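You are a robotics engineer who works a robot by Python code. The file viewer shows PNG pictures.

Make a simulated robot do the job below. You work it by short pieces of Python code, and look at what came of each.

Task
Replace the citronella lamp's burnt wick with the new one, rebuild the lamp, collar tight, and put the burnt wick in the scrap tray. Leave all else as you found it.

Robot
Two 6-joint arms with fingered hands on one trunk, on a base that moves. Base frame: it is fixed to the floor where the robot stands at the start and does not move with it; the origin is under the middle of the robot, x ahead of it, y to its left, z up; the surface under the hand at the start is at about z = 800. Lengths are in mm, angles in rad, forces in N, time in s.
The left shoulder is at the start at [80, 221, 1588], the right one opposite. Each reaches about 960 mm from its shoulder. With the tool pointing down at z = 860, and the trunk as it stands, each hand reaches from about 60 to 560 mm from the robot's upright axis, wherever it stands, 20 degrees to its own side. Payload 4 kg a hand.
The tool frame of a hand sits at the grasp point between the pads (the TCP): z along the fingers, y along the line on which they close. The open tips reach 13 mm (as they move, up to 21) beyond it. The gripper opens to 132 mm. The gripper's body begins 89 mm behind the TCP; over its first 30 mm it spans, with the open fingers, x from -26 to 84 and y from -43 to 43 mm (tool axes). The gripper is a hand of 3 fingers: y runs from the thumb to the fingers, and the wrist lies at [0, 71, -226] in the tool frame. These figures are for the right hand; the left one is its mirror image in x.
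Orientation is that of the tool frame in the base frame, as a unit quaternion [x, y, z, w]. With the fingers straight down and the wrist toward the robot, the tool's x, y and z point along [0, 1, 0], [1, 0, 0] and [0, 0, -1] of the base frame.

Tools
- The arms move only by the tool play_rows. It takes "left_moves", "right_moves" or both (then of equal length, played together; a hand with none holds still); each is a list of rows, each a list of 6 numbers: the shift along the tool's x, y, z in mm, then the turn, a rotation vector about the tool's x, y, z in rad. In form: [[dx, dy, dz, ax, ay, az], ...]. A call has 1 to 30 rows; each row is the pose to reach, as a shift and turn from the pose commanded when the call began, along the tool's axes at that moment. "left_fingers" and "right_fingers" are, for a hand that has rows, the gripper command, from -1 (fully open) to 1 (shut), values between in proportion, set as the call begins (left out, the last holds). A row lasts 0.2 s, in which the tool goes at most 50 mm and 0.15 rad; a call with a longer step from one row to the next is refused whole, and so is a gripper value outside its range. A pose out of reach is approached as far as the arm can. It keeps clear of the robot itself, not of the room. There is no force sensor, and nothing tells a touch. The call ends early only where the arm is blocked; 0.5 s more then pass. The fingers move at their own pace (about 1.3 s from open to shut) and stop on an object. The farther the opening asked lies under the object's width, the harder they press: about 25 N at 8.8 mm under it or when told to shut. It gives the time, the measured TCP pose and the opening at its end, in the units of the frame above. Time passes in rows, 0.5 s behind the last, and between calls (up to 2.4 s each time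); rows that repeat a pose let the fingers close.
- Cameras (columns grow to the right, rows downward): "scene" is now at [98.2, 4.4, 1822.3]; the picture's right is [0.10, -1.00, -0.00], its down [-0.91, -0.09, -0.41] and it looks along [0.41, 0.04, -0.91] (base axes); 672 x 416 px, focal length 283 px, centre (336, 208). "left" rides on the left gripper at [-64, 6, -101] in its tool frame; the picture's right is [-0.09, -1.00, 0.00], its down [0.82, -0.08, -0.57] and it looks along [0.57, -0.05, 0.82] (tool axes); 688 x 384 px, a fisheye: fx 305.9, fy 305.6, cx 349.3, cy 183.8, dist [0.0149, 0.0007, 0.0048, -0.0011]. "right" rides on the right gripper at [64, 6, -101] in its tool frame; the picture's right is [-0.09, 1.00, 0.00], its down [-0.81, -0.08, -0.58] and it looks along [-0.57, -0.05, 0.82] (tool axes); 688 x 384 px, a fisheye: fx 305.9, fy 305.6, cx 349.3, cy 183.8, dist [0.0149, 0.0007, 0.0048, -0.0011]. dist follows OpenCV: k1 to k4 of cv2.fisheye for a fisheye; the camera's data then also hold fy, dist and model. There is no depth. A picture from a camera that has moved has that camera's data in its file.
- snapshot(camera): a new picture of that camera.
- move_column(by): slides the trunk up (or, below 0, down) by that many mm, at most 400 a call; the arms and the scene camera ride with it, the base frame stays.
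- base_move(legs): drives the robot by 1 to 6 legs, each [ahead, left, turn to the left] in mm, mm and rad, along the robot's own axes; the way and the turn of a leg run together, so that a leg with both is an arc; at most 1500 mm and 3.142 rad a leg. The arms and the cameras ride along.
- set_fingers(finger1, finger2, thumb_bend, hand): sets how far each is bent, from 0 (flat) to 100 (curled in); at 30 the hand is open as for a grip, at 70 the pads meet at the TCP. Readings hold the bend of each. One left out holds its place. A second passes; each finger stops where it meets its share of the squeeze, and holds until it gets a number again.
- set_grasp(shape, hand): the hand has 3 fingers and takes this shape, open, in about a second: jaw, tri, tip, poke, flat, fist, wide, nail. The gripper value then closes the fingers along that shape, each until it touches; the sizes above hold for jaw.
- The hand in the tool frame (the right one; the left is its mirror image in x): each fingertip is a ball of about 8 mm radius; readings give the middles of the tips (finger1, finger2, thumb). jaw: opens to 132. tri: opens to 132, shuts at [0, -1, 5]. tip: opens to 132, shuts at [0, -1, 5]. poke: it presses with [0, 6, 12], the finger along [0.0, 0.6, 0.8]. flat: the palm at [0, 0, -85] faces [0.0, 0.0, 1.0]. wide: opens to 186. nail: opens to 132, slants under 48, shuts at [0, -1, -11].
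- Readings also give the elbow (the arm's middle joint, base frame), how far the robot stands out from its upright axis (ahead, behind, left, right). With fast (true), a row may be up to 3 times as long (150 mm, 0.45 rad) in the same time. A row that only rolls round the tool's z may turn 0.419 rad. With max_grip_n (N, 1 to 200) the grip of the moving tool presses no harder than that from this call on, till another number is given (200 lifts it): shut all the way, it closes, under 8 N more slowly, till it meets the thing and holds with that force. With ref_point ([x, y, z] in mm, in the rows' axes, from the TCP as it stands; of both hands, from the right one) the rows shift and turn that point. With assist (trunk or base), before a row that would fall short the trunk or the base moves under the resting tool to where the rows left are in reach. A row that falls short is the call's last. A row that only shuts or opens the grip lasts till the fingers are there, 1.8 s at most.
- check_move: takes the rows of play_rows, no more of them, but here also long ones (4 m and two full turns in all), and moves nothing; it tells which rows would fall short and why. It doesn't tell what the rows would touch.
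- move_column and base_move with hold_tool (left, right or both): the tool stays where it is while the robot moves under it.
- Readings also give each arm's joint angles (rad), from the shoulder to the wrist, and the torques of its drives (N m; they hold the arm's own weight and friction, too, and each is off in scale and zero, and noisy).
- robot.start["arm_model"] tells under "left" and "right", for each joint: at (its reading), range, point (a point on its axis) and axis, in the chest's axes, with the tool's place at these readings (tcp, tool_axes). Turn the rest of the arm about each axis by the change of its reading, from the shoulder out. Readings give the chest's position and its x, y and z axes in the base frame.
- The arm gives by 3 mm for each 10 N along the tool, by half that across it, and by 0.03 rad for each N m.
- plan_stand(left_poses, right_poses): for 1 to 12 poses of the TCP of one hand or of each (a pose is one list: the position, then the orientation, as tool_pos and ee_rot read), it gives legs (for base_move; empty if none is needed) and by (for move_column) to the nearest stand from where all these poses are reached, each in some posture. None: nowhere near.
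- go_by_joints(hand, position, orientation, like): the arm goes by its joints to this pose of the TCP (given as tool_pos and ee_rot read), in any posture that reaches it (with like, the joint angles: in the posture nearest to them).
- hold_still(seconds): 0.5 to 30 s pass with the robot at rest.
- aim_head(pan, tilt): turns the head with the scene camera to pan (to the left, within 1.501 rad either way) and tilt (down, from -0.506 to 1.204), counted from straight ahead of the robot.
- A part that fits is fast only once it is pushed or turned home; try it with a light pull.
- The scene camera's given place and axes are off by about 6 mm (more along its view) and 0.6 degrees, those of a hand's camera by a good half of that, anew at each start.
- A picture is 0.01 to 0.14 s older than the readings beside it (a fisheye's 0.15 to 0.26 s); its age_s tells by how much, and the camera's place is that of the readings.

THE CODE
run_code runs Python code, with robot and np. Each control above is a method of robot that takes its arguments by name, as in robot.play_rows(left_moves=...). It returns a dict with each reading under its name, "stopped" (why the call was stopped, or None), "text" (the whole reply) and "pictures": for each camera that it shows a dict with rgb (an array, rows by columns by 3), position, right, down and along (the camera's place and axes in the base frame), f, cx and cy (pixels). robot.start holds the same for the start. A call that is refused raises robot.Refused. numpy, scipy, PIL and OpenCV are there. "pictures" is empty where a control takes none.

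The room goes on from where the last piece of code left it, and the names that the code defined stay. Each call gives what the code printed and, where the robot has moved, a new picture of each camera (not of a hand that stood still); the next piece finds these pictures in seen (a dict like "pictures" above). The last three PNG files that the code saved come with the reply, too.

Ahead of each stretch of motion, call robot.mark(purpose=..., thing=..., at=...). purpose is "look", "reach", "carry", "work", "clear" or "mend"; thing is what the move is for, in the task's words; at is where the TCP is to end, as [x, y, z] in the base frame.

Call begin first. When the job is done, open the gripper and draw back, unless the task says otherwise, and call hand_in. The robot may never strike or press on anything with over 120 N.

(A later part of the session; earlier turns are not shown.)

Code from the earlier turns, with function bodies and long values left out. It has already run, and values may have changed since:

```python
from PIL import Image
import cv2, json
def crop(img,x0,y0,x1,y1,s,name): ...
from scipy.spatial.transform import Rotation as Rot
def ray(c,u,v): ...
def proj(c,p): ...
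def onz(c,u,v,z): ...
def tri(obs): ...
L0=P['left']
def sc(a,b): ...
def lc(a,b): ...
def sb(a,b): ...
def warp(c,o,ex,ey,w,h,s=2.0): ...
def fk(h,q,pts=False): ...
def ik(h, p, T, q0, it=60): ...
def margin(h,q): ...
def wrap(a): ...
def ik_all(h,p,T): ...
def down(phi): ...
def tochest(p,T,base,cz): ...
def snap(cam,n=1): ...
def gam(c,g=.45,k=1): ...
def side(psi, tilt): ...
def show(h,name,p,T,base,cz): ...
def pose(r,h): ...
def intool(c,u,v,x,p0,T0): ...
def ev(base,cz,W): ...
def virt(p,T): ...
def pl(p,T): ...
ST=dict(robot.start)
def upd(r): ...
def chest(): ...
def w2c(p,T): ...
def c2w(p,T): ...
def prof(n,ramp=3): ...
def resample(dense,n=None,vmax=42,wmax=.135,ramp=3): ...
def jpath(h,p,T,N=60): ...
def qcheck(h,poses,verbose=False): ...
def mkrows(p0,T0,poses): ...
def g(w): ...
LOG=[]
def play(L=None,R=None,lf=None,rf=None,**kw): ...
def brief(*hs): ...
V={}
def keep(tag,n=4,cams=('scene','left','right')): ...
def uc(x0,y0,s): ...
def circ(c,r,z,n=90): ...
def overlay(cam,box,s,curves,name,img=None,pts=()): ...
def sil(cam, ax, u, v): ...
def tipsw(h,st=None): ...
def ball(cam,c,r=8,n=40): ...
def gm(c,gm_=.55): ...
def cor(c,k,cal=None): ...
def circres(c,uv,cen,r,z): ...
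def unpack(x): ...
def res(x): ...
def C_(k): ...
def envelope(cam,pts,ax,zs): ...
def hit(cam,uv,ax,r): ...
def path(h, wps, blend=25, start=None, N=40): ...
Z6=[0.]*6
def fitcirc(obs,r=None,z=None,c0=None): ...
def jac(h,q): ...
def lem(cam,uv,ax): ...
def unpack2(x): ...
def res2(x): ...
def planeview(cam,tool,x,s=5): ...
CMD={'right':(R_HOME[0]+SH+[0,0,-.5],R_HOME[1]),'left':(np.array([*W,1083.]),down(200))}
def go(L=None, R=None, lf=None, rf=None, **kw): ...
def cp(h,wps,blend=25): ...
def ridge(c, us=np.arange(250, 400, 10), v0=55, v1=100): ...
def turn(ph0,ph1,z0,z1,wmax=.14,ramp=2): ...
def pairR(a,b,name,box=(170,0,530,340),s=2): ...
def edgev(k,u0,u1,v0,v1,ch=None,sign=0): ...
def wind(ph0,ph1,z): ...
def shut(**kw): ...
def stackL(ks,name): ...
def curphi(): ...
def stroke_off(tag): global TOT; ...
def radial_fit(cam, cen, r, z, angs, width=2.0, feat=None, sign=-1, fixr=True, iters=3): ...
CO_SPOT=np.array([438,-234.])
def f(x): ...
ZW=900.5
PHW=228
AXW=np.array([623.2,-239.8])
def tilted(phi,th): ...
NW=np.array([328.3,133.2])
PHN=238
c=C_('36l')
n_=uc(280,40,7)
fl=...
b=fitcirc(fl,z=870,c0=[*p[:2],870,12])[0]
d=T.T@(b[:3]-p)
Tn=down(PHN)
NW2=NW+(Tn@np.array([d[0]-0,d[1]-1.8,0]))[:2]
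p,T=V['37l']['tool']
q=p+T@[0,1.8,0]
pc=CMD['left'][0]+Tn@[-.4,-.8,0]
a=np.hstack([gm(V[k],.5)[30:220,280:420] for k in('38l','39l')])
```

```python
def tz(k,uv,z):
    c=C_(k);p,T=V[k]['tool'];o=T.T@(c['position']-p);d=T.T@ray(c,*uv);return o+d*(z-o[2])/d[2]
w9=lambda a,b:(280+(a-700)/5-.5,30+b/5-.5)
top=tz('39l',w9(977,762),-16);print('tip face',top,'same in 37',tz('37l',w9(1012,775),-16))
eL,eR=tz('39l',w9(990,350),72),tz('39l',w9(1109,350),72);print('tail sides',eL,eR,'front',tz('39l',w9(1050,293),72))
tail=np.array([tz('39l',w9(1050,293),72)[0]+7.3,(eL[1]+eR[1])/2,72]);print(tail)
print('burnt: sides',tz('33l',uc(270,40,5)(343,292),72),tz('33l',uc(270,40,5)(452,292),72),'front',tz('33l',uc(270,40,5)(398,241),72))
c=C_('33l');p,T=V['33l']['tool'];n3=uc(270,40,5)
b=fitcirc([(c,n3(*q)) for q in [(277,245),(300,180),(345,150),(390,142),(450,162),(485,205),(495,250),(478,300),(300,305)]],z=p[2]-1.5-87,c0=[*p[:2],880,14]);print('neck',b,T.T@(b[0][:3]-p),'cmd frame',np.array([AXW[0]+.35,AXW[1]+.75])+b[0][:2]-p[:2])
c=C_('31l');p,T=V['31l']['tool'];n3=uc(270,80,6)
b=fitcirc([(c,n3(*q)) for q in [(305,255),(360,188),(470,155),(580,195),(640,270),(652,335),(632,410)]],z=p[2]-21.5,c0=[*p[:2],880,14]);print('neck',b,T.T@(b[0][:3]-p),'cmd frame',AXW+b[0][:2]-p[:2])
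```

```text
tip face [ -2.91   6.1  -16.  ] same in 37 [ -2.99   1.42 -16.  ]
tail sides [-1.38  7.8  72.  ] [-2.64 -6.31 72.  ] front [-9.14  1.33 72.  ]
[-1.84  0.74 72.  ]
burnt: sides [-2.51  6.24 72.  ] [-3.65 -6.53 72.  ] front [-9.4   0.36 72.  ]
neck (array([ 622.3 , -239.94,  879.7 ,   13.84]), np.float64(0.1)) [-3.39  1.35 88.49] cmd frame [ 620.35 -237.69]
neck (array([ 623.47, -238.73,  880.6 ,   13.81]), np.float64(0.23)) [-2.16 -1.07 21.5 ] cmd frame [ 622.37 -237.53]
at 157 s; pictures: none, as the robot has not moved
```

```python
Ms=[];Ps=[]
for r_ in LOG:
    if 'left' in r_['pictures']:
        c=r_['pictures']['left'];p,T=pose(r_,'left');Ps.append(T.T@(c['position']-p));Ms.append(T.T@np.c_[c['right'],c['down'],c['along']])
print(np.mean(Ps,0),np.std(Ps,0),len(Ps));Mm=np.mean(Ms,0)
def CT(k):
    c=dict(V[k]);c.update(position=np.median(Ps,0),right=Mm[:,0],down=Mm[:,1],along=Mm[:,2]);return cor(c,'l')
def tz(k,uv,z): return onz(CT(k),*uv,z)
print('tip face',tz('39l',w9(977,762),-16),'in 37',tz('37l',w9(1015,775),-16))
eL,eR=tz('39l',w9(990,350),72),tz('39l',w9(1109,350),72);print('tail sides',eL,eR,'front',tz('39l',w9(1050,293),72))
print('burnt: sides',tz('33l',uc(270,40,5)(343,292),72),tz('33l',uc(270,40,5)(452,292),72),'front',tz('33l',uc(270,40,5)(398,241),72))
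c=CT('33l');n3=uc(270,40,5)
b=fitcirc([(c,n3(*q)) for q in [(277,245),(300,180),(345,150),(390,142),(450,162),(485,205),(495,250),(478,300),(300,305)]],z=87.5,c0=[0,0,87,14]);print('neck',b,'cmd frame',np.array([AXW[0]+.35,AXW[1]+.75])+(down(PHW)@b[0][:3])[:2])
c=CT('31l');n3=uc(270,80,6)
b=fitcirc([(c,n3(*q)) for q in [(305,255),(360,188),(470,155),(580,195),(640,270),(652,335),(632,410)]],z=21.5,c0=[0,0,21,14]);print('neck',b,'cmd frame',AXW+(down(PHW)@b[0][:3])[:2])
for k in ('31l','33l','36l','37l','39l','11l','6l'):
    p,T=V[k]['tool'];print(k,T.T@(V[k]['position']-p))
```

```text
numpy/_core/fromnumeric.py:3860: RuntimeWarning: Mean of empty slice.
  return _methods._mean(a, axis=axis, dtype=dtype,
numpy/_core/_methods.py:144: RuntimeWarning: invalid value encountered in scalar divide
  ret = ret.dtype.type(ret / rcount)
numpy/_core/_methods.py:222: RuntimeWarning: Degrees of freedom <= 0 for slice
  ret = _var(a, axis=axis, dtype=dtype, out=out, ddof=ddof,
numpy/_core/_methods.py:180: RuntimeWarning: invalid value encountered in divide
  arrmean = um.true_divide(arrmean, div, out=arrmean,
numpy/_core/_methods.py:214: RuntimeWarning: invalid value encountered in scalar divide
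  ret = ret.dtype.type(ret / rcount)
nan nan 0
Traceback (most recent call last):
  File "code70", line 10, in <module>
    print('tip face',tz('39l',w9(977,762),-16),'in 37',tz('37l',w9(1015,775),-16))
                     ~~^^^^^^^^^^^^^^^^^^^^^^^
  File "code70", line 9, in tz
    def tz(k,uv,z): return onz(CT(k),*uv,z)
                               ~~^^^
  File "code70", line 8, in CT
    c=dict(V[k]);c.update(position=np.median(Ps,0),right=Mm[:,0],down=Mm[:,1],along=Mm[:,2]);return cor(c,'l')
                                                         ~~^^^^^
IndexError: invalid index to scalar variable.
at 157 s; pictures: none, as the robot has not moved
```

```python
p,T=pose(robot.start,'left');print('start',T.T@(L0['position']-p),T.T@np.c_[L0['right'],L0['down'],L0['along']])
Ms=[];Ps=[]
for k in V:
    if k.endswith('l') and 'tool' in V[k]:
        c=V[k];p,T=c['tool'];Ps.append(T.T@(c['position']-p));Ms.append(T.T@np.c_[c['right'],c['down'],c['along']])
        if k in('2l','5l','6l','11l','27l','31l','33l','36l','37l','39l'): print(k,Ps[-1])
print(np.median(Ps,0),np.std(Ps,0),len(Ps));Mm=np.median(Ms,0);print(np.round(Mm,4).tolist(),np.std(Ms,0).max())
rr=robot.snapshot(camera='left');print([k for k in rr]);print(rr['left_tool_pos'] if 'left_tool_pos' in rr else None,ST['left_tool_pos'])
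print('tip face',tz('39l',w9(977,762),-16),'in 37',tz('37l',w9(1015,775),-16))
eL,eR=tz('39l',w9(990,350),72),tz('39l',w9(1109,350),72);print('tail sides',eL,eR,'front',tz('39l',w9(1050,293),72))
print('burnt: sides',tz('33l',uc(270,40,5)(343,292),72),tz('33l',uc(270,40,5)(452,292),72),'front',tz('33l',uc(270,40,5)(398,241),72))
c=CT('33l');n3=uc(270,40,5)
b=fitcirc([(c,n3(*q)) for q in [(277,245),(300,180),(345,150),(390,142),(450,162),(485,205),(495,250),(478,300),(300,305)]],z=87.5,c0=[0,0,87,14]);print('neck',b,'cmd frame',np.array([AXW[0]+.35,AXW[1]+.75])+(down(PHW)@b[0][:3])[:2])
c=CT('31l');n3=uc(270,80,6)
b=fitcirc([(c,n3(*q)) for q in [(305,255),(360,188),(470,155),(580,195),(640,270),(652,335),(632,410)]],z=21.5,c0=[0,0,21,14]);print('neck',b,'cmd frame',AXW+(down(PHW)@b[0][:3])[:2])
```

```text
start [ -65.04    7.04 -100.7 ] [[-0.1   0.81  0.57]
 [-1.   -0.08 -0.05]
 [ 0.   -0.57  0.82]]
2l [ -65.18    6.66 -102.27]
5l [ -64.61    7.72 -101.3 ]
6l [ -63.62    6.11 -102.47]
11l [ -65.94    6.59 -100.7 ]
27l [ -63.53    6.16 -102.67]
31l [ -64.06    4.17 -102.68]
33l [ -65.08    5.89 -101.19]
36l [ -63.32    5.37 -100.3 ]
37l [ -64.58    4.86 -101.51]
39l [ -64.92    7.47 -102.98]
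[ -64.38    6.17 -101.94] [0.82 0.77 0.68] 52
[[-0.0923, 0.8144, 0.573], [-0.9957, -0.0761, -0.0527], [0.0004, -0.5754, 0.8179]] 0.0017698241991027704
['stopped', 'text', 'taken', 'pictures']
None [332.7, 137.4, 937.6]
tip face [ -2.96   4.81 -16.  ] in 37 [ -2.1    2.16 -16.  ]
tail sides [-1.    6.46 72.  ] [-2.25 -7.57 72.  ] front [-8.72  0.03 72.  ]
burnt: sides [-2.04  6.18 72.  ] [-3.18 -6.64 72.  ] front [-8.94  0.28 72.  ]
neck (array([-3.29,  1.27, 87.5 , 13.81]), np.float64(0.1)) cmd frame [ 620.26 -237.79]
neck (array([-2.64,  0.52, 21.5 , 13.74]), np.float64(0.23)) cmd frame [ 620.89 -238.42]
at 157 s; pictures: none, as the robot has not moved
```

```python
NECK=np.array([620.5,-238.1]);wt=np.array([-1.5,-.55,72.]);wd=wt-np.array([-2.96,4.8,-16]);wd/=np.linalg.norm(wd)
def upright(phi,d):
    ax=np.cross(d,[0,0,1.]);return down(phi)@Rot.from_rotvec(ax/np.linalg.norm(ax)*np.arccos(d[2])).as_matrix()
TW=upright(PHW,wd);print(TW@wd)
XYW=NECK-(TW@wt)[:2];print(XYW)
PLl=resample(cp('left',[(CMD['left'][0]+[6,-6,22],Tn),([*XYW,985],TW),([*XYW,965],TW)],[18,16]),vmax=36,ramp=4)
print(len(PLl),qcheck('left',PLl,True))
r=go(PLl);brief('left');keep('40',4,('left','right'))
crop(gm(V['40l'],.5),290,50,410,210,7,'a.png')
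crop(gm(V['40r'],.6),260,0,400,130,8,'b.png')
```

```text
[-0. -0. -1.]
[ 625.06 -237.06]
[331. 137. 945.] [-0. -0. -1.] [-0.25 -0.53  2.42 -0.56 -1.47 -2.25] 0.14
[337. 130. 956.] [-0. -0. -1.] [-0.29 -0.5   2.44 -0.57 -1.53 -2.25] 0.12
[350. 114. 962.] [-0. -0. -1.] [-0.37 -0.45  2.43 -0.6  -1.59 -2.21] 0.14
[368.  92. 963.] [-0.01 -0.   -1.  ] [-0.46 -0.39  2.39 -0.62 -1.66 -2.17] 0.17
[390.  63. 965.] [-0.01 -0.01 -1.  ] [-0.56 -0.3   2.34 -0.65 -1.74 -2.12] 0.23
[412.  35. 967.] [-0.01 -0.01 -1.  ] [-0.63 -0.22  2.28 -0.67 -1.79 -2.09] 0.22
[434.   7. 969.] [-0.02 -0.01 -1.  ] [-0.69 -0.13  2.21 -0.68 -1.83 -2.07] 0.18
[456. -22. 971.] [-0.02 -0.02 -1.  ] [-0.74 -0.05  2.13 -0.69 -1.86 -2.05] 0.15
[478. -50. 973.] [-0.03 -0.02 -1.  ] [-0.78  0.04  2.04 -0.69 -1.87 -2.03] 0.13
[501. -78. 974.] [-0.03 -0.02 -1.  ] [-0.82  0.12  1.94 -0.69 -1.88 -2.  ] 0.13
[ 523. -106.  976.] [-0.03 -0.02 -1.  ] [-0.85  0.21  1.84 -0.69 -1.88 -1.98] 0.13
[ 545. -135.  978.] [-0.04 -0.03 -1.  ] [-0.87  0.29  1.73 -0.68 -1.86 -1.95] 0.14
[ 567. -163.  980.] [-0.04 -0.03 -1.  ] [-0.89  0.38  1.61 -0.67 -1.84 -1.92] 0.16
[ 589. -191.  982.] [-0.05 -0.03 -1.  ] [-0.91  0.47  1.47 -0.66 -1.81 -1.89] 0.19
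[ 607. -214.  983.] [-0.05 -0.03 -1.  ] [-0.93  0.54  1.35 -0.65 -1.78 -1.86] 0.22
[ 620. -231.  983.] [-0.05 -0.03 -1.  ] [-0.93  0.6   1.25 -0.65 -1.75 -1.83] 0.26
[ 625. -237.  972.] [-0.05 -0.03 -1.  ] [-0.94  0.62  1.18 -0.64 -1.72 -1.8 ] 0.29
[ 625. -237.  965.] [-0.05 -0.03 -1.  ] [-0.94  0.62  1.17 -0.64 -1.7  -1.79] 0.31
18 0.12426423804258935
left off aim [ 1.24 -0.44 -1.2 ] rot deg [-0.02 -0.18  0.27]
left [ 626.3 -237.5  963.8] z [-0.05, -0.035, -0.998] phi 228.3 w 4.2 tips [[-11.8, 9.9, 5.3], [11.7, 4.6, 4.0], [0.4, -10.7, 2.3]] 
   q [-0.944, 0.606, 0.0, 1.197, -0.646, -1.712, -1.789] tq [-0.7, 20.03, -1.49, 7.87, -0.02, -0.21, -0.01]
t 161.5 chest [110.1, -167.8, 1440.3] [109.4, -163.6, 0.306]
at 161 s; pictures: scene, left, a.png, b.png
```

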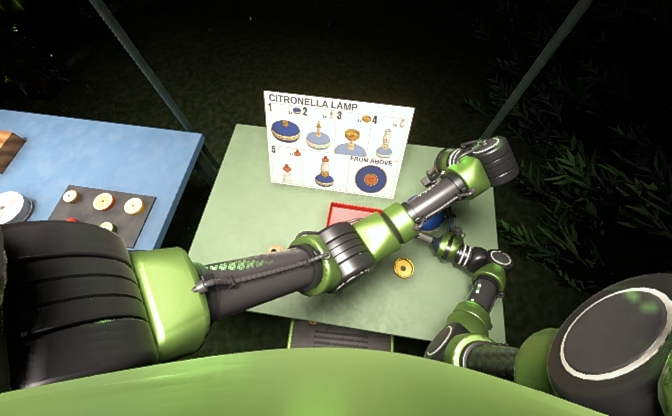

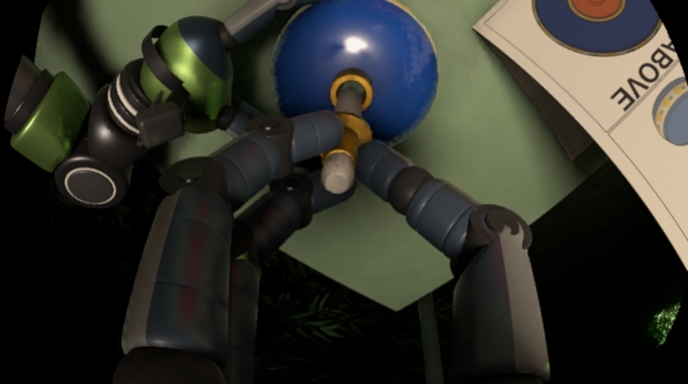

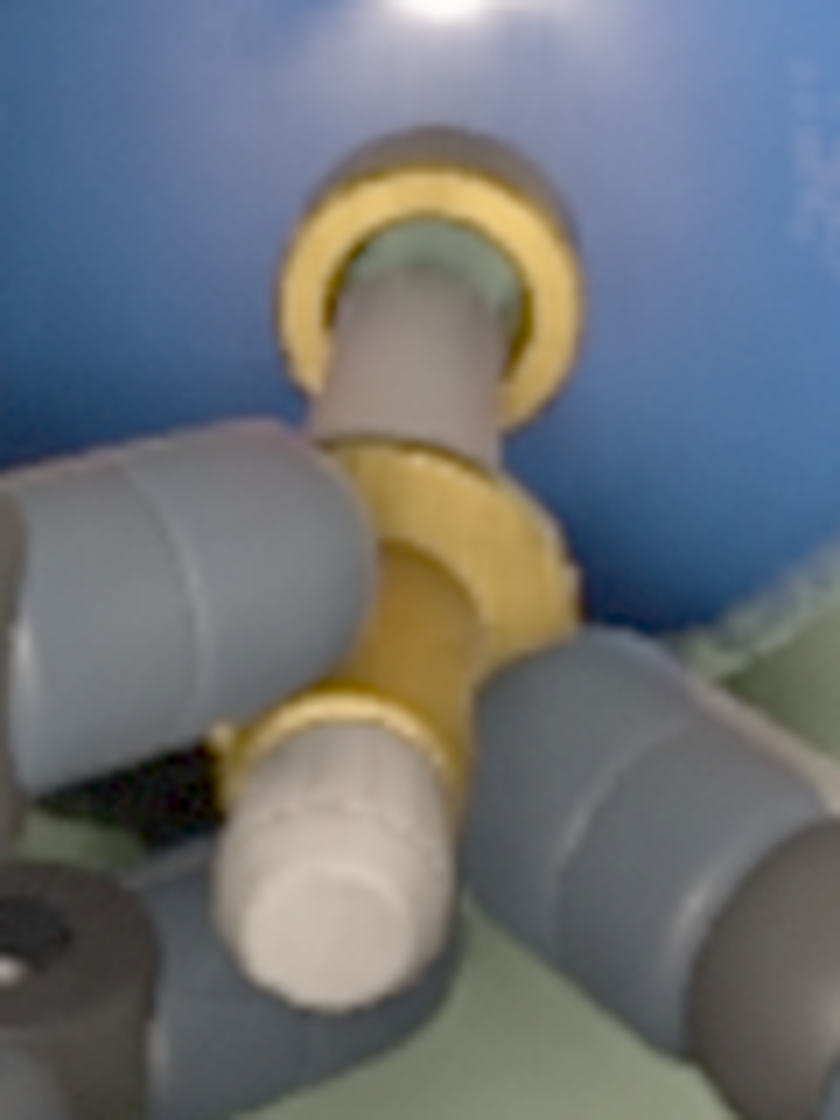

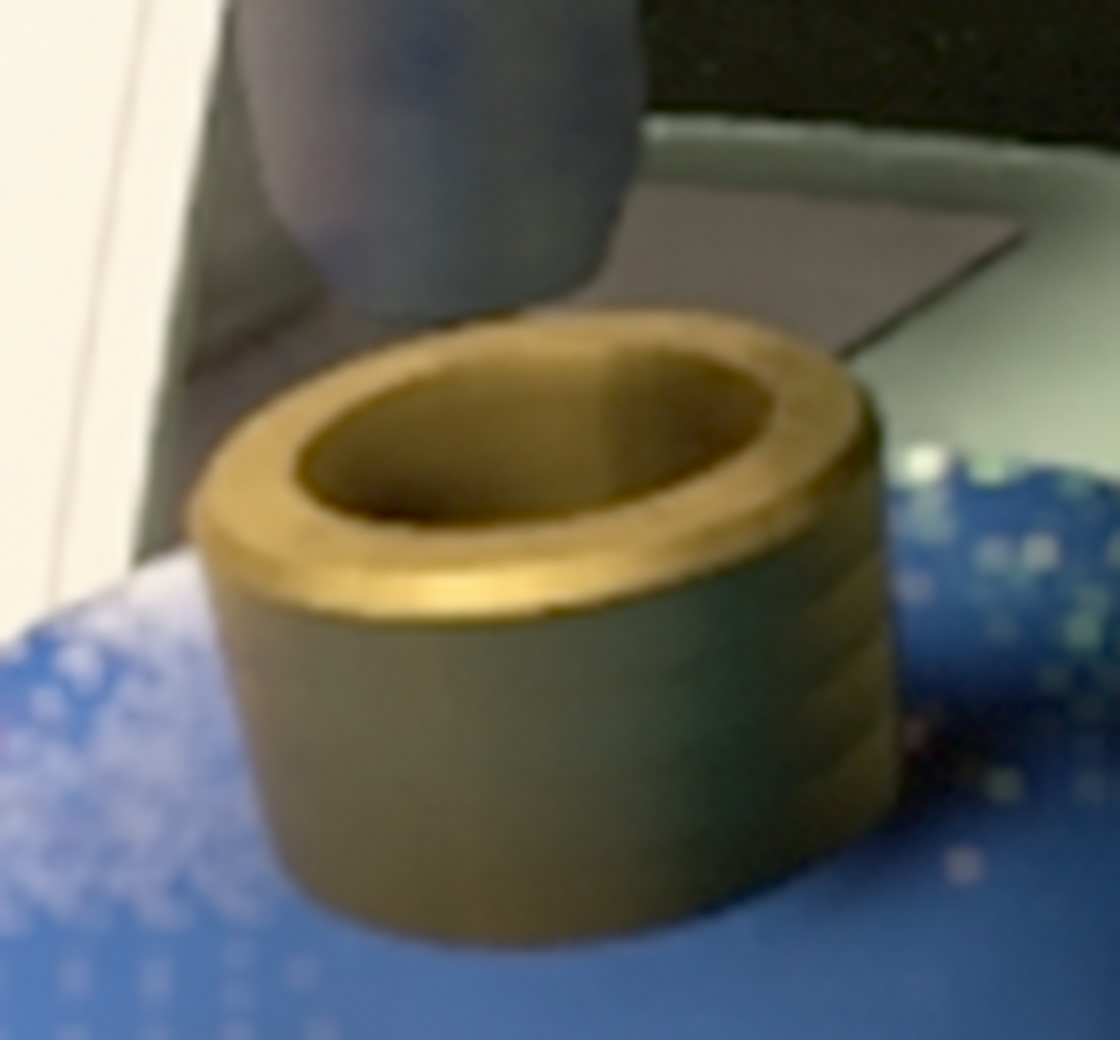

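```python
XYW=XYW+[1.0,-1.0]
r=go([(np.array([*XYW,z]),TW) for z in (963,958,950,939,927,916,908,903,900)]);brief('left');keep('41',4,('left','right'))
crop(gm(V['41l'],.5),290,60,410,220,7,'a.png')
pairR('30r','41r','b.png',(260,0,400,130),5)
```

```text
left off aim [ 0.44 -1.54  1.7 ] rot deg [-0.02 -0.18  0.27]
left [ 626.5 -239.6  901.7] z [-0.05, -0.035, -0.998] phi 228.3 w 4.2 tips [[-11.8, 9.9, 5.3], [11.7, 4.6, 4.0], [0.4, -10.7, 2.3]] 
   q [-0.946, 0.604, 0.0, 1.012, -0.637, -1.566, -1.677] tq [-2.08, 20.53, -0.8, 8.18, 0.02, 0.01, 0.1]
t 163.6 chest [110.2, -167.8, 1440.3] [109.4, -163.6, 0.306]
at 164 s; pictures: scene, left, a.png, b.png
```

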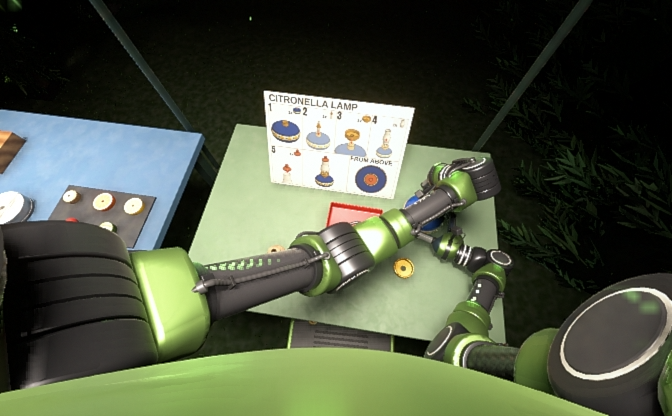

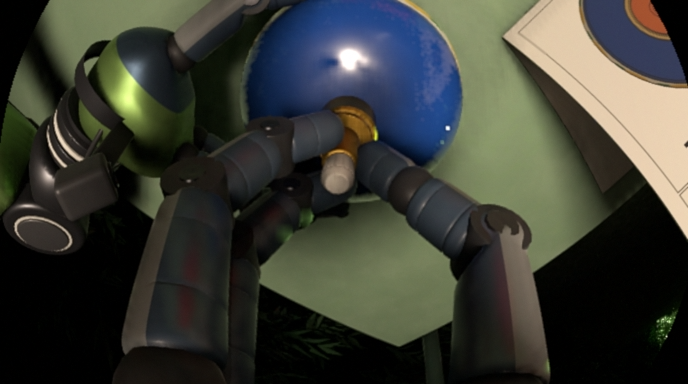

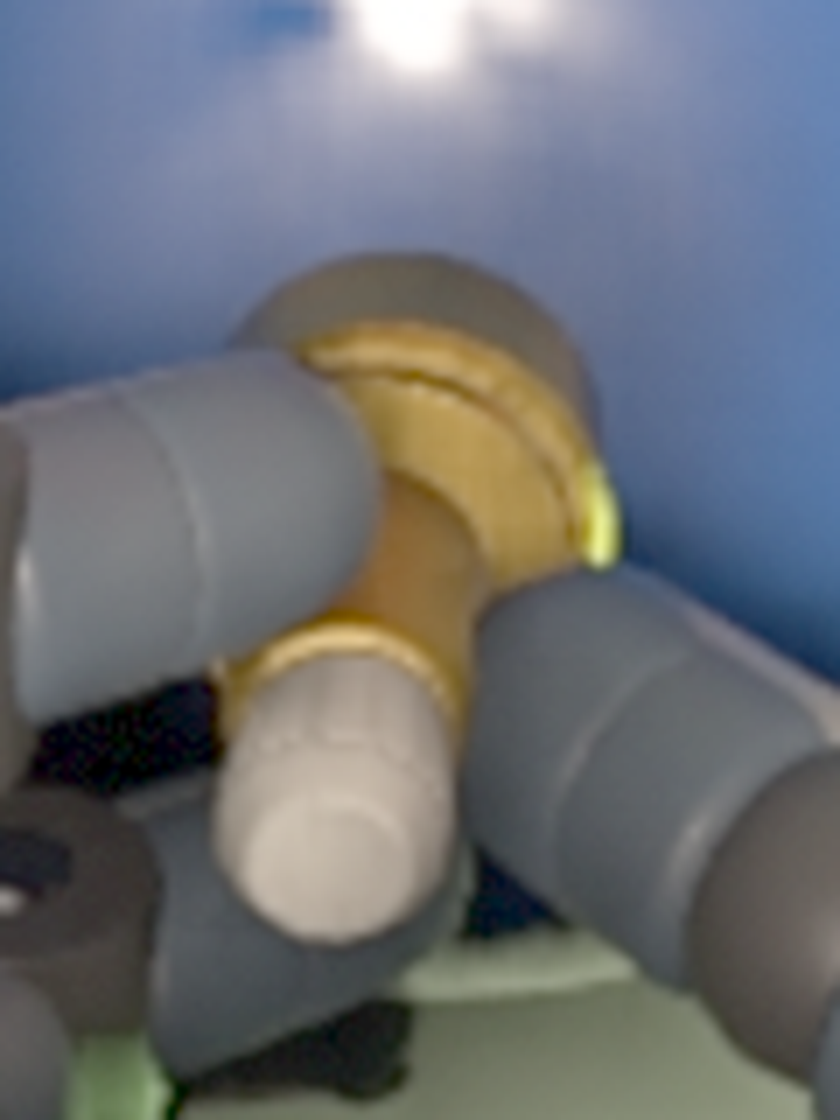

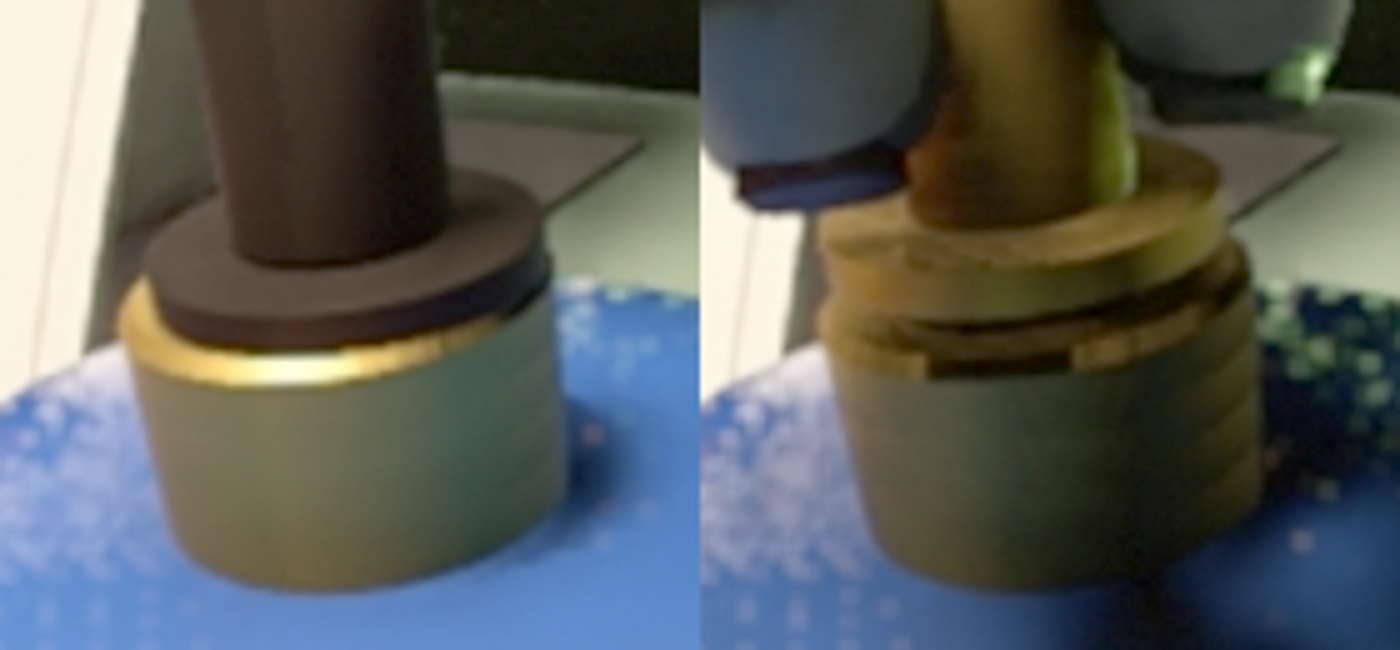

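```python
robot.mark(purpose='work',thing='new wick',at=[*XYW,896.5])
r=go([(np.array([XYW[0]+.2,XYW[1]-.2,z]),TW) for z in (898,896.5)]);brief('left');keep('42',4,('left','right'))
pairR('30r','42r','b.png',(260,0,400,130),5)
```

```text
left off aim [ 2.54 -2.54  3.7 ] rot deg [ 0.05 -0.33  0.28]
left [ 628.8 -240.8  900.2] z [-0.047, -0.033, -0.998] phi 228.3 w 3.9 tips [[-11.8, 9.9, 5.3], [11.7, 4.6, 4.0], [0.4, -10.7, 2.3]] 
   q [-0.946, 0.607, 0.0, 1.002, -0.639, -1.559, -1.672] tq [-1.6, 18.85, -1.03, 6.92, 0.22, -0.12, 0.08]
t 164.8 chest [109.9, -167.7, 1440.4] [109.4, -163.6, 0.306]
at 165 s; pictures: scene, b.png
```

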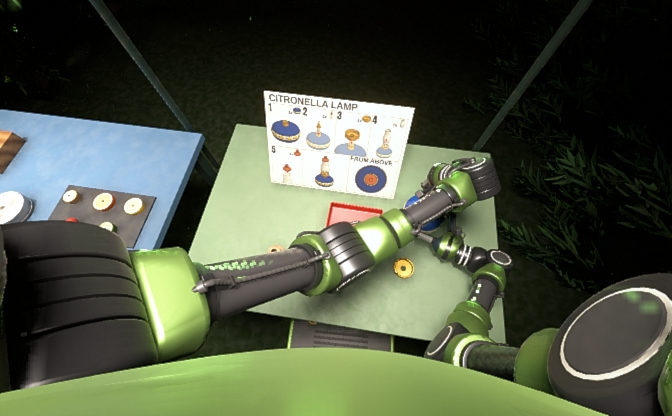

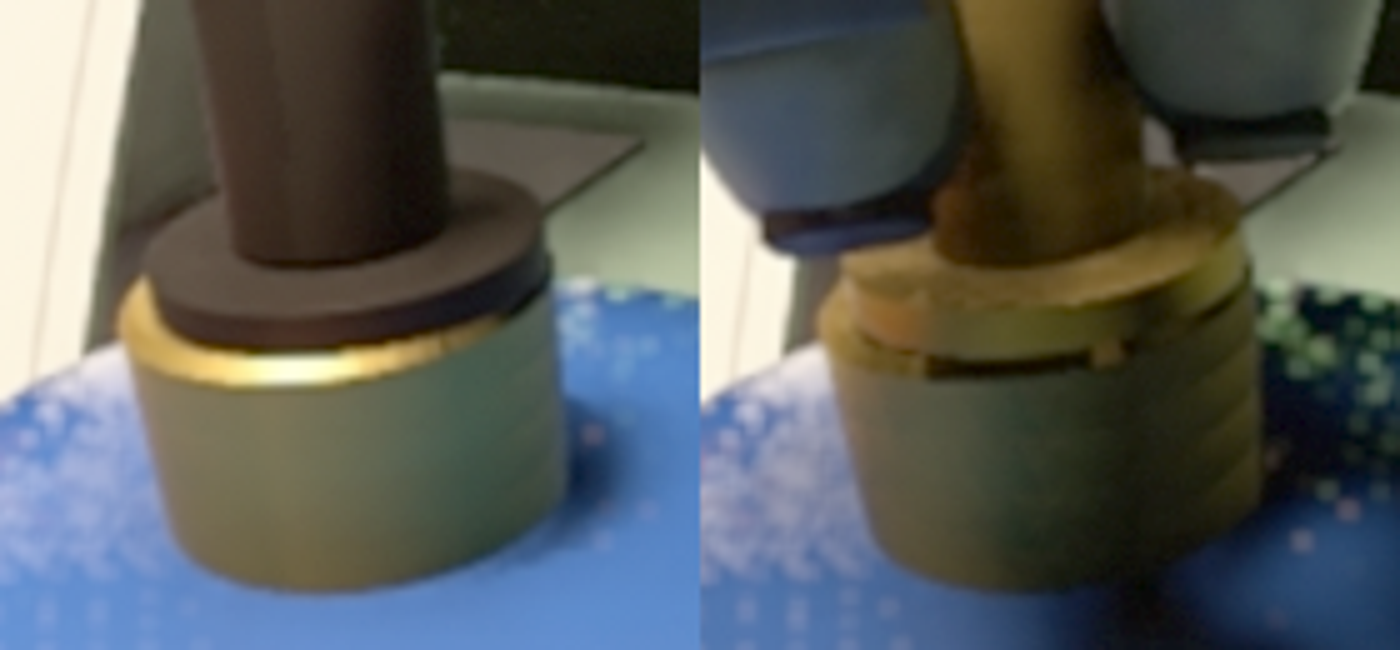

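```python
robot.mark(purpose='clear',thing='new wick',at=[*XYW,950])
r=upd(robot.play_rows(left_moves=[Z6],left_fingers=g(80)))
keep('43',3,('left','right'))
robot.mark(purpose='reach',thing='collar',at=[*CO_SPOT,820.5])
CO2=CO_SPOT+(down(198)@[.3,.3,0])[:2]
PLl=resample(cp('left',[([*XYW,962],down(PHW)),([535,-214,958],down(212)),([*CO2,905],down(198)),([*CO2,820.5],down(198))],[24,40,40]),vmax=36,ramp=3)
print(len(PLl),qcheck('left',PLl))
r=go(PLl);brief('left');keep('44',3,('left','right'))
pairR('30r','44r','b.png',(260,0,400,130),5)
overlay(CT('44l'),(240,70,460,250),4,[circ([0,1.0],29.6,-2.5)],'a.png',gm(V['44l'],.5));
crop(gm(V['43l'],.5),290,60,410,220,6,'c.png')
```

```text
13 0.31626677272012693
left off aim [ 3.49 -0.02  1.4 ] rot deg [ 0.09 -0.07  0.14]
left [ 441.3 -234.4  821.9] z [0.001, 0.002, -1.0] phi 198.1 w 80.2 tips [[-12.5, 48.1, 5.3], [11.7, 48.0, 4.4], [-0.1, -48.9, 4.0]] 
   q [-1.213, 0.082, 0.0, 1.534, -0.665, -1.384, -1.869] tq [-1.17, 10.79, -0.7, 8.5, -0.1, 0.13, 0.0]
t 169.6 chest [109.7, -167.7, 1439.4] [109.4, -163.6, 0.306]
at 170 s; pictures: scene, left, b.png, a.png, c.png
```

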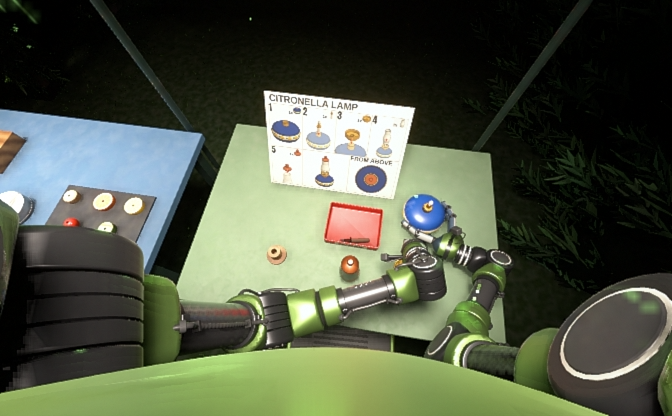

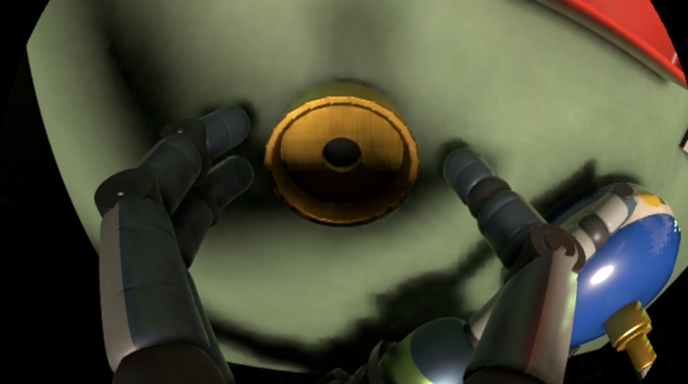

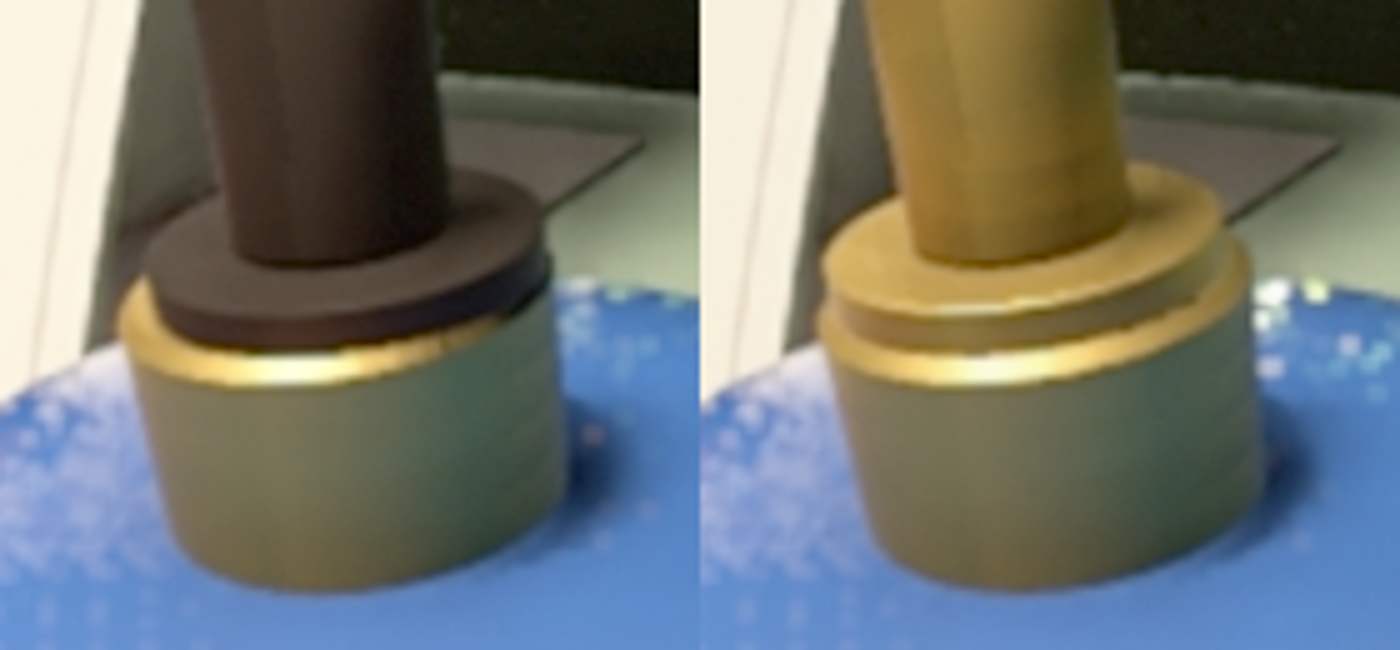

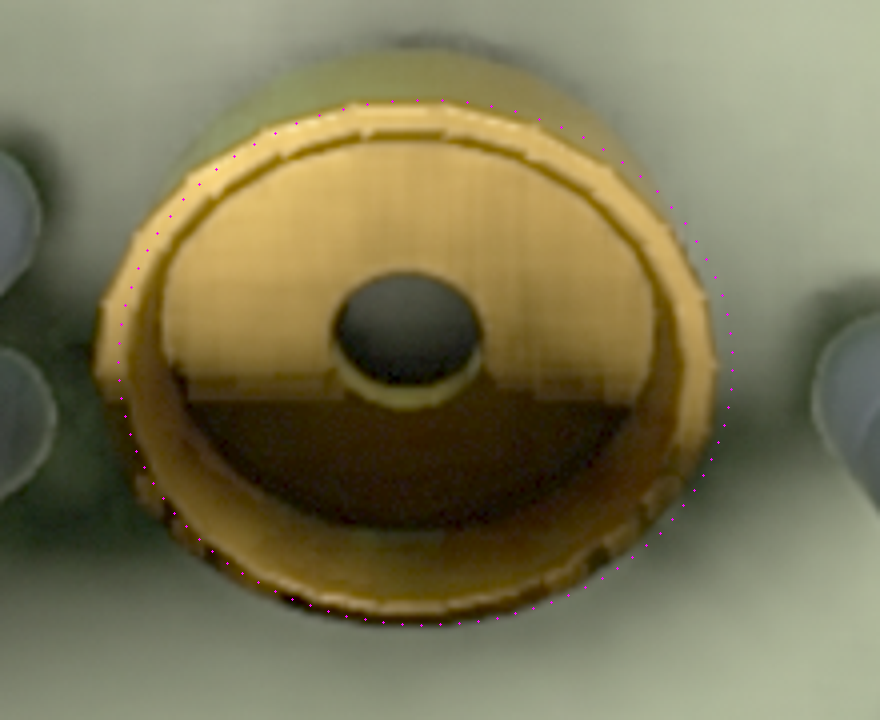

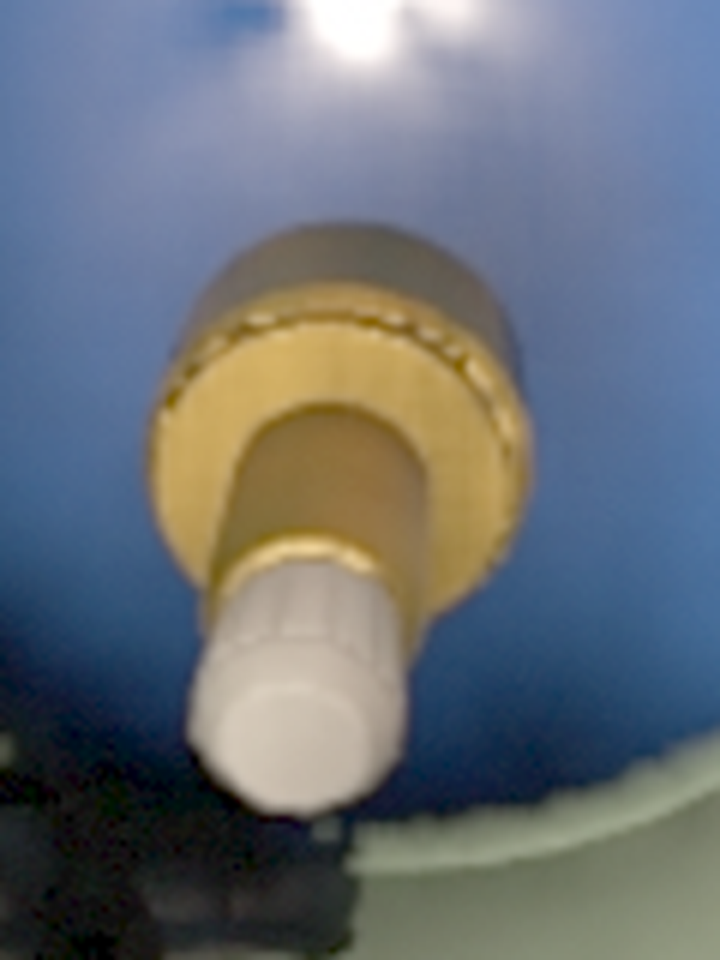

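```python
pc=CMD['left'][0]+down(198)@[0,1.8,0]
r=go([(pc,down(198))]*4,lf=1,max_grip_n=200);brief('left');keep('45',3,('left',))
def rim_tool(k,c0=(0,1,-2.5)):
    c=CT(k);F=np.log(c['f32'][...,0]+8)
    x,e,n=radial_fit(c,c0[:2],29.9,c0[2],np.arange(0,360,6),2.5,feat=F);return x,e,n
for k in('27l','28l','45l'): print(k,rim_tool(k))
x=rim_tool('45l')[0];x2=rim_tool('28l')[0]
a=overlay(CT('45l'),(255,80,435,240),4,[circ(x,29.9,x[2]),circ(x,7.9,x[2]+12)],None,gm(V['45l'],.5));b=overlay(CT('28l'),(255,80,435,240),4,[circ(x2,29.9,x2[2]),circ(x2,7.9,x2[2]+12)],None,gm(V['28l'],.5))
Image.fromarray(np.hstack([a,b])).save('a.png')
```

```text
left off aim [ 3.4  -1.57 -0.5 ] rot deg [ 0.09 -0.07  0.07]
left [ 439.5 -236.5  820. ] z [0.001, 0.002, -1.0] phi 198.1 w 50.9 tips [[-11.6, 33.0, 6.3], [11.9, 33.9, 5.8], [0.2, -34.7, 5.1]] 
   q [-1.216, 0.08, 0.0, 1.534, -0.665, -1.384, -1.866] tq [-0.4, 10.45, -1.64, 8.83, -0.1, -0.08, 0.01]
t 170.9 chest [109.7, -167.7, 1439.4] [109.4, -163.6, 0.306]
27l (array([ 1.43,  0.82,  0.88, 29.9 ]), 0.39, 60)
28l (array([ 1.25,  1.28,  0.19, 29.9 ]), 0.43, 58)
45l (array([ 1.89,  0.46,  0.14, 29.9 ]), 0.43, 60)
at 171 s; pictures: scene, left, a.png
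```

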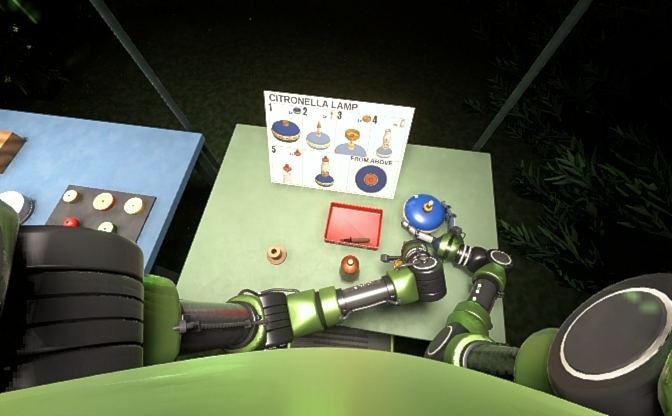

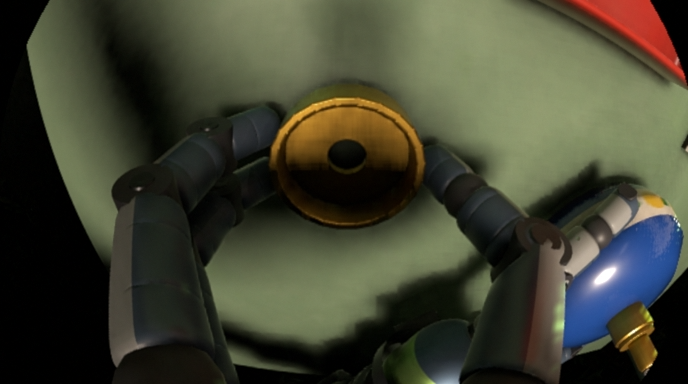

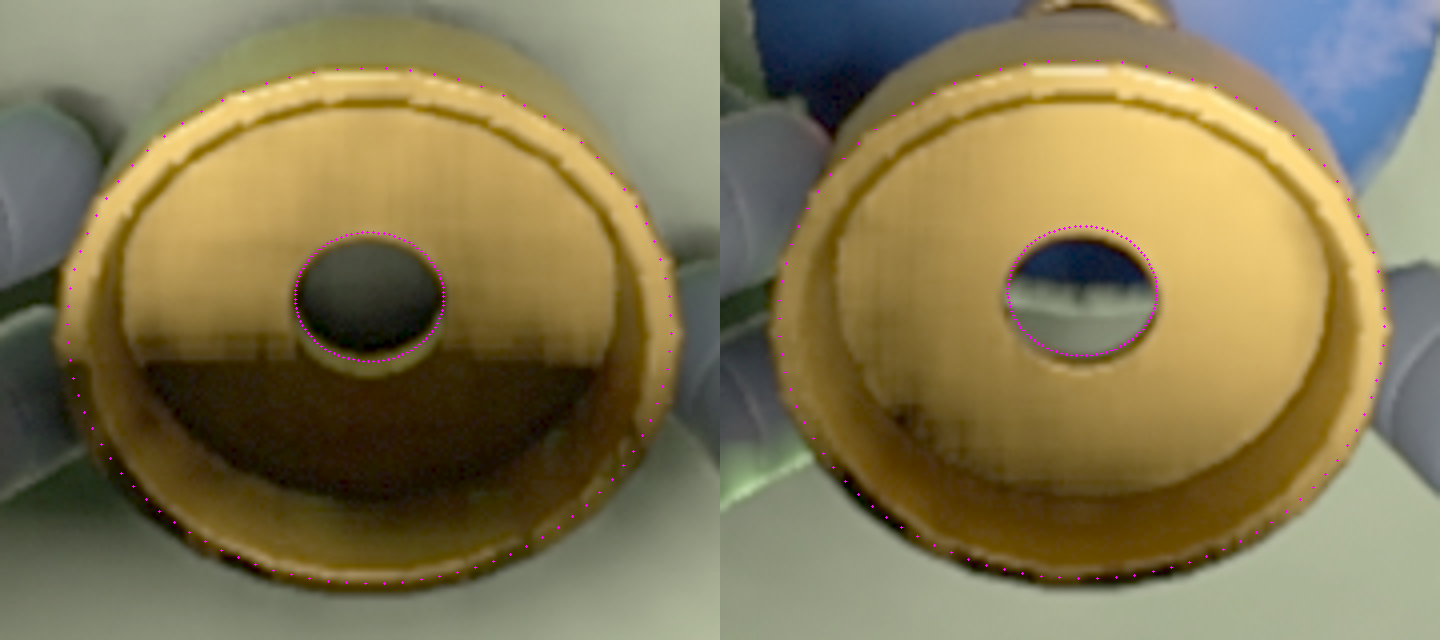

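```python
AXC=np.array([622.5,-240.3]);PHC=255
robot.mark(purpose='carry',thing='collar',at=[*AXC,898])
PLl=resample(cp('left',[([*pc[:2],915],down(198)),([535,-214,960],down(222)),([*AXC,968],down(PHC)),([*AXC,954],down(PHC))],[45,40,12]),vmax=33,ramp=3)
print(len(PLl),qcheck('left',PLl))
r=go(PLl);brief('left');keep('46',4,('left','right'))
pairR('28l','46l','a.png',(255,0,445,240),4)
def shift(k0,k1,box):
    x0,y0,x1,y1=box;a=np.log(V[k0]['f32']+8)[y0:y1,x0:x1];b=np.log(V[k1]['f32']+8)[y0:y1,x0:x1]
    a=(a[...,0]-a[...,2]).astype(np.float32);b=(b[...,0]-b[...,2]).astype(np.float32);M=np.eye(2,3,dtype=np.float32)
    cc,M=cv2.findTransformECC(a,b,M,cv2.MOTION_TRANSLATION,(3,100,1e-6),None,3);return M[:,2],round(cc,3)
print('neck',shift('28l','46l',(325,62,375,82)),'fount L',shift('28l','46l',(255,20,290,90)),'fount R',shift('28l','46l',(410,20,445,100)),'collar',shift('28l','46l',(290,90,400,180)))
```

```text
14 0.07940003327533862
left off aim [ 0.7 -0.4  1.2] rot deg [ 0.21 -0.14 -0.06]
left [ 623.2 -240.7  955.2] z [0.003, 0.004, -1.0] phi 254.9 w 49.6 tips [[-11.4, 34.9, 4.2], [12.1, 33.4, 4.7], [-0.2, -32.4, 3.5]] 
   q [-0.969, 0.695, 0.0, 1.002, -0.688, -1.92, -1.337] tq [-0.87, 21.61, -1.13, 8.0, -0.04, -0.29, -0.01]
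t 174.3 chest [110.7, -169.4, 1440.6] [109.4, -163.6, 0.306]
neck (array([0.98, 1.3 ], dtype=float32), 0.99) fount L (array([1.16, 1.6 ], dtype=float32), 0.993) fount R (array([-0.05,  1.22], dtype=float32), 0.995) collar (array([-1.64,  1.94], dtype=float32), 0.987)
at 174 s; pictures: scene, left, a.png
```

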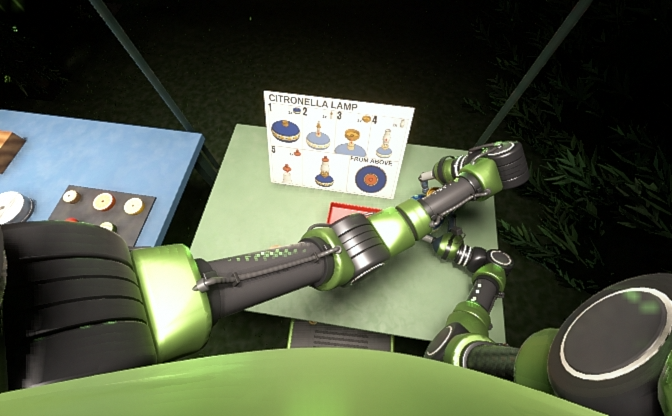

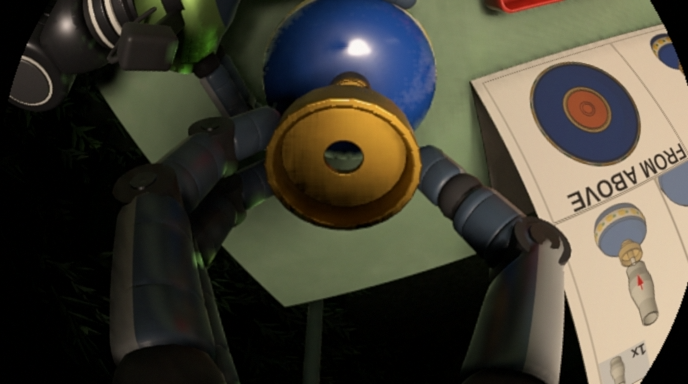

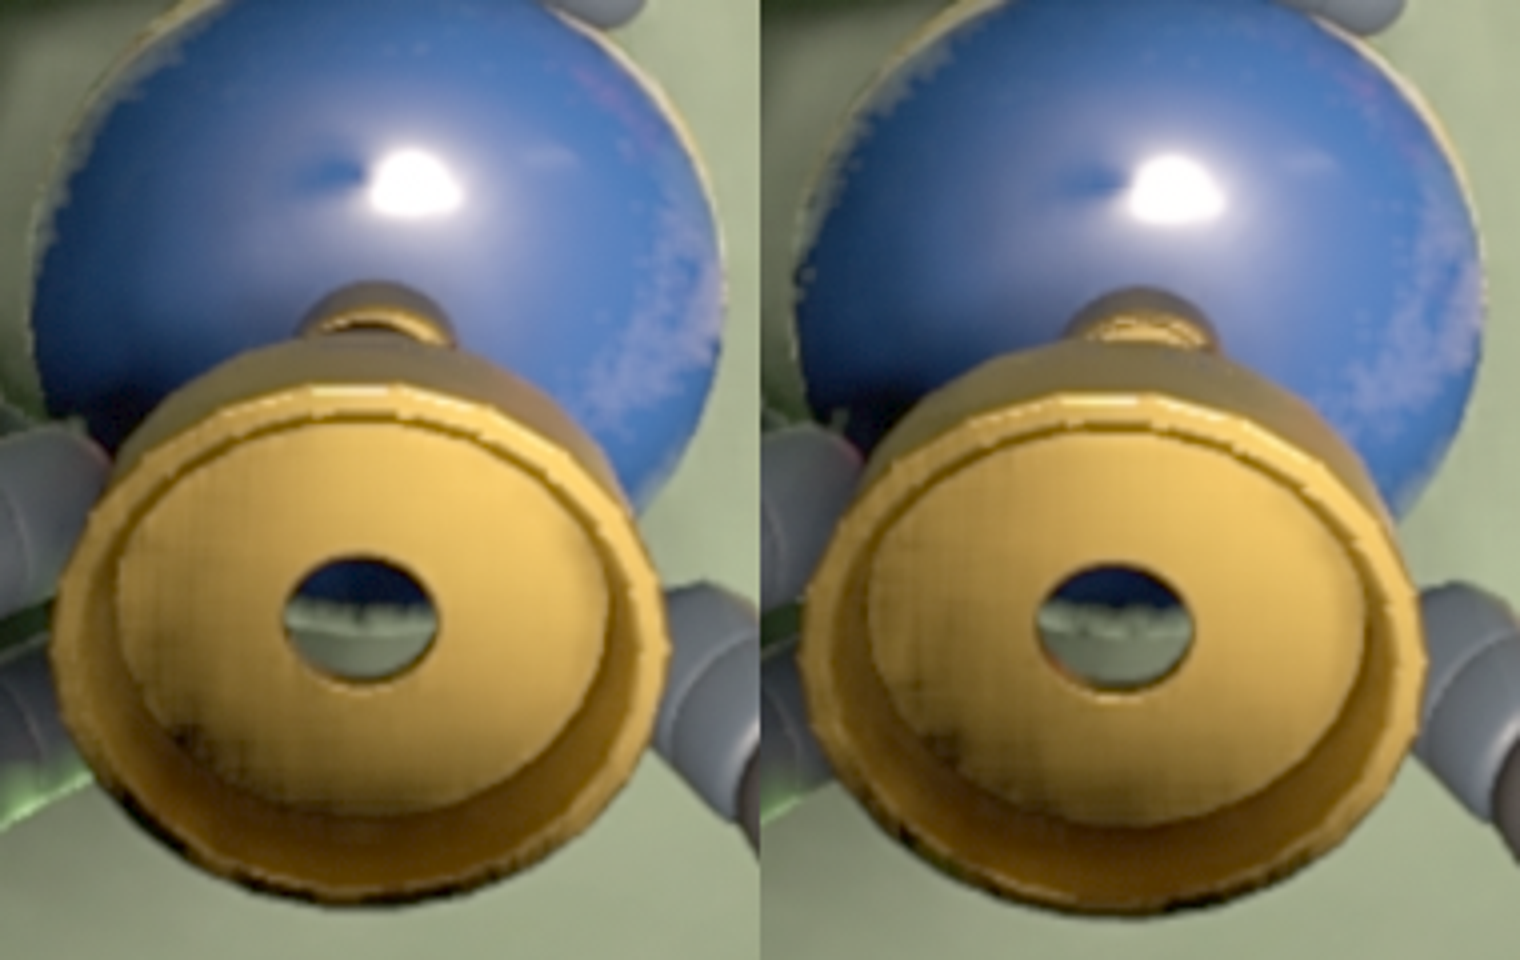

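```python
for k in ('28l','46l'):
    c=CT(k);F=np.log(c['f32'][...,0]+8)-np.log(c['f32'][...,2]+8)
    x,e,n=radial_fit(c,(0,0),13.8,954-865.,np.arange(115,246,5),3,feat=F,fixr=False);print(k,'neck foot',x,e,n)
    x,e,n=radial_fit(c,(0,0),66.3,954-829.,np.r_[np.arange(80,125,4),np.arange(240,290,4)],4,feat=F,sign=1,fixr=False);print(k,'fount',x,e,n)
    print('rim',radial_fit(c,(0,1),30.3,-2.5,np.arange(0,360,6),2.5,feat=np.log(c['f32'][...,0]+8),fixr=False))
c=CT('27l');print('27 fount',radial_fit(c,(0,0),66.3,901.9-829.,np.r_[np.arange(110,150,4),np.arange(215,270,4)],4,feat=np.log(c['f32'][...,0]+8)-np.log(c['f32'][...,2]+8),sign=1,fixr=False))
print('27 rim',radial_fit(c,(0,1),30.3,-2.5,np.arange(0,360,6),2.5,feat=np.log(c['f32'][...,0]+8),fixr=False))
```

```text
28l neck foot [16.6  -0.51 89.   26.65] 0.92 24
28l fount [  4.05  -1.41 125.    65.49] 0.72 24
rim (array([-0.44,  1.42, -2.5 , 29.07]), 0.44, 58)
46l neck foot [13.08 -0.94 89.   22.81] 0.68 25
46l fount [  4.84  -1.84 125.    65.32] 0.7 24
rim (array([ 0.76,  1.88, -2.5 , 29.54]), 0.57, 58)
27 fount (array([ 2.38, -3.09, 72.9 , 66.62]), 0.29, 24)
27 rim (array([-0.71,  0.98, -2.5 , 28.85]), 0.41, 59)
at 174 s; pictures: none, as the robot has not moved
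```

```python
ims=[]
for k,ax_ in(('28l',(0.,1.3)),('46l',(0.7,1.9))):
    ims.append(overlay(CT(k),(315,55,385,105),10,[circ(ax_,13.8,89,60),circ(ax_,13.8,75.5,60)],None,gm(V[k],.6)))
ims2=[overlay(CT('31l'),(305,85,395,150),8,[circ((-2.64,.52),13.8,35.5,60),circ((-2.64,.52),13.8,22,60)],None,gm(V['31l'],.6))[:500,:700],overlay(CT('33l'),(315,55,385,105),10,[circ((-3.29,1.27),13.8,101.5,60),circ((-3.29,1.27),13.8,88,60)],None,gm(V['33l'],.6))]
Image.fromarray(np.vstack([np.hstack(ims),np.hstack(ims2)])).save('a.png')
```

```text
at 174 s; pictures: a.png
```

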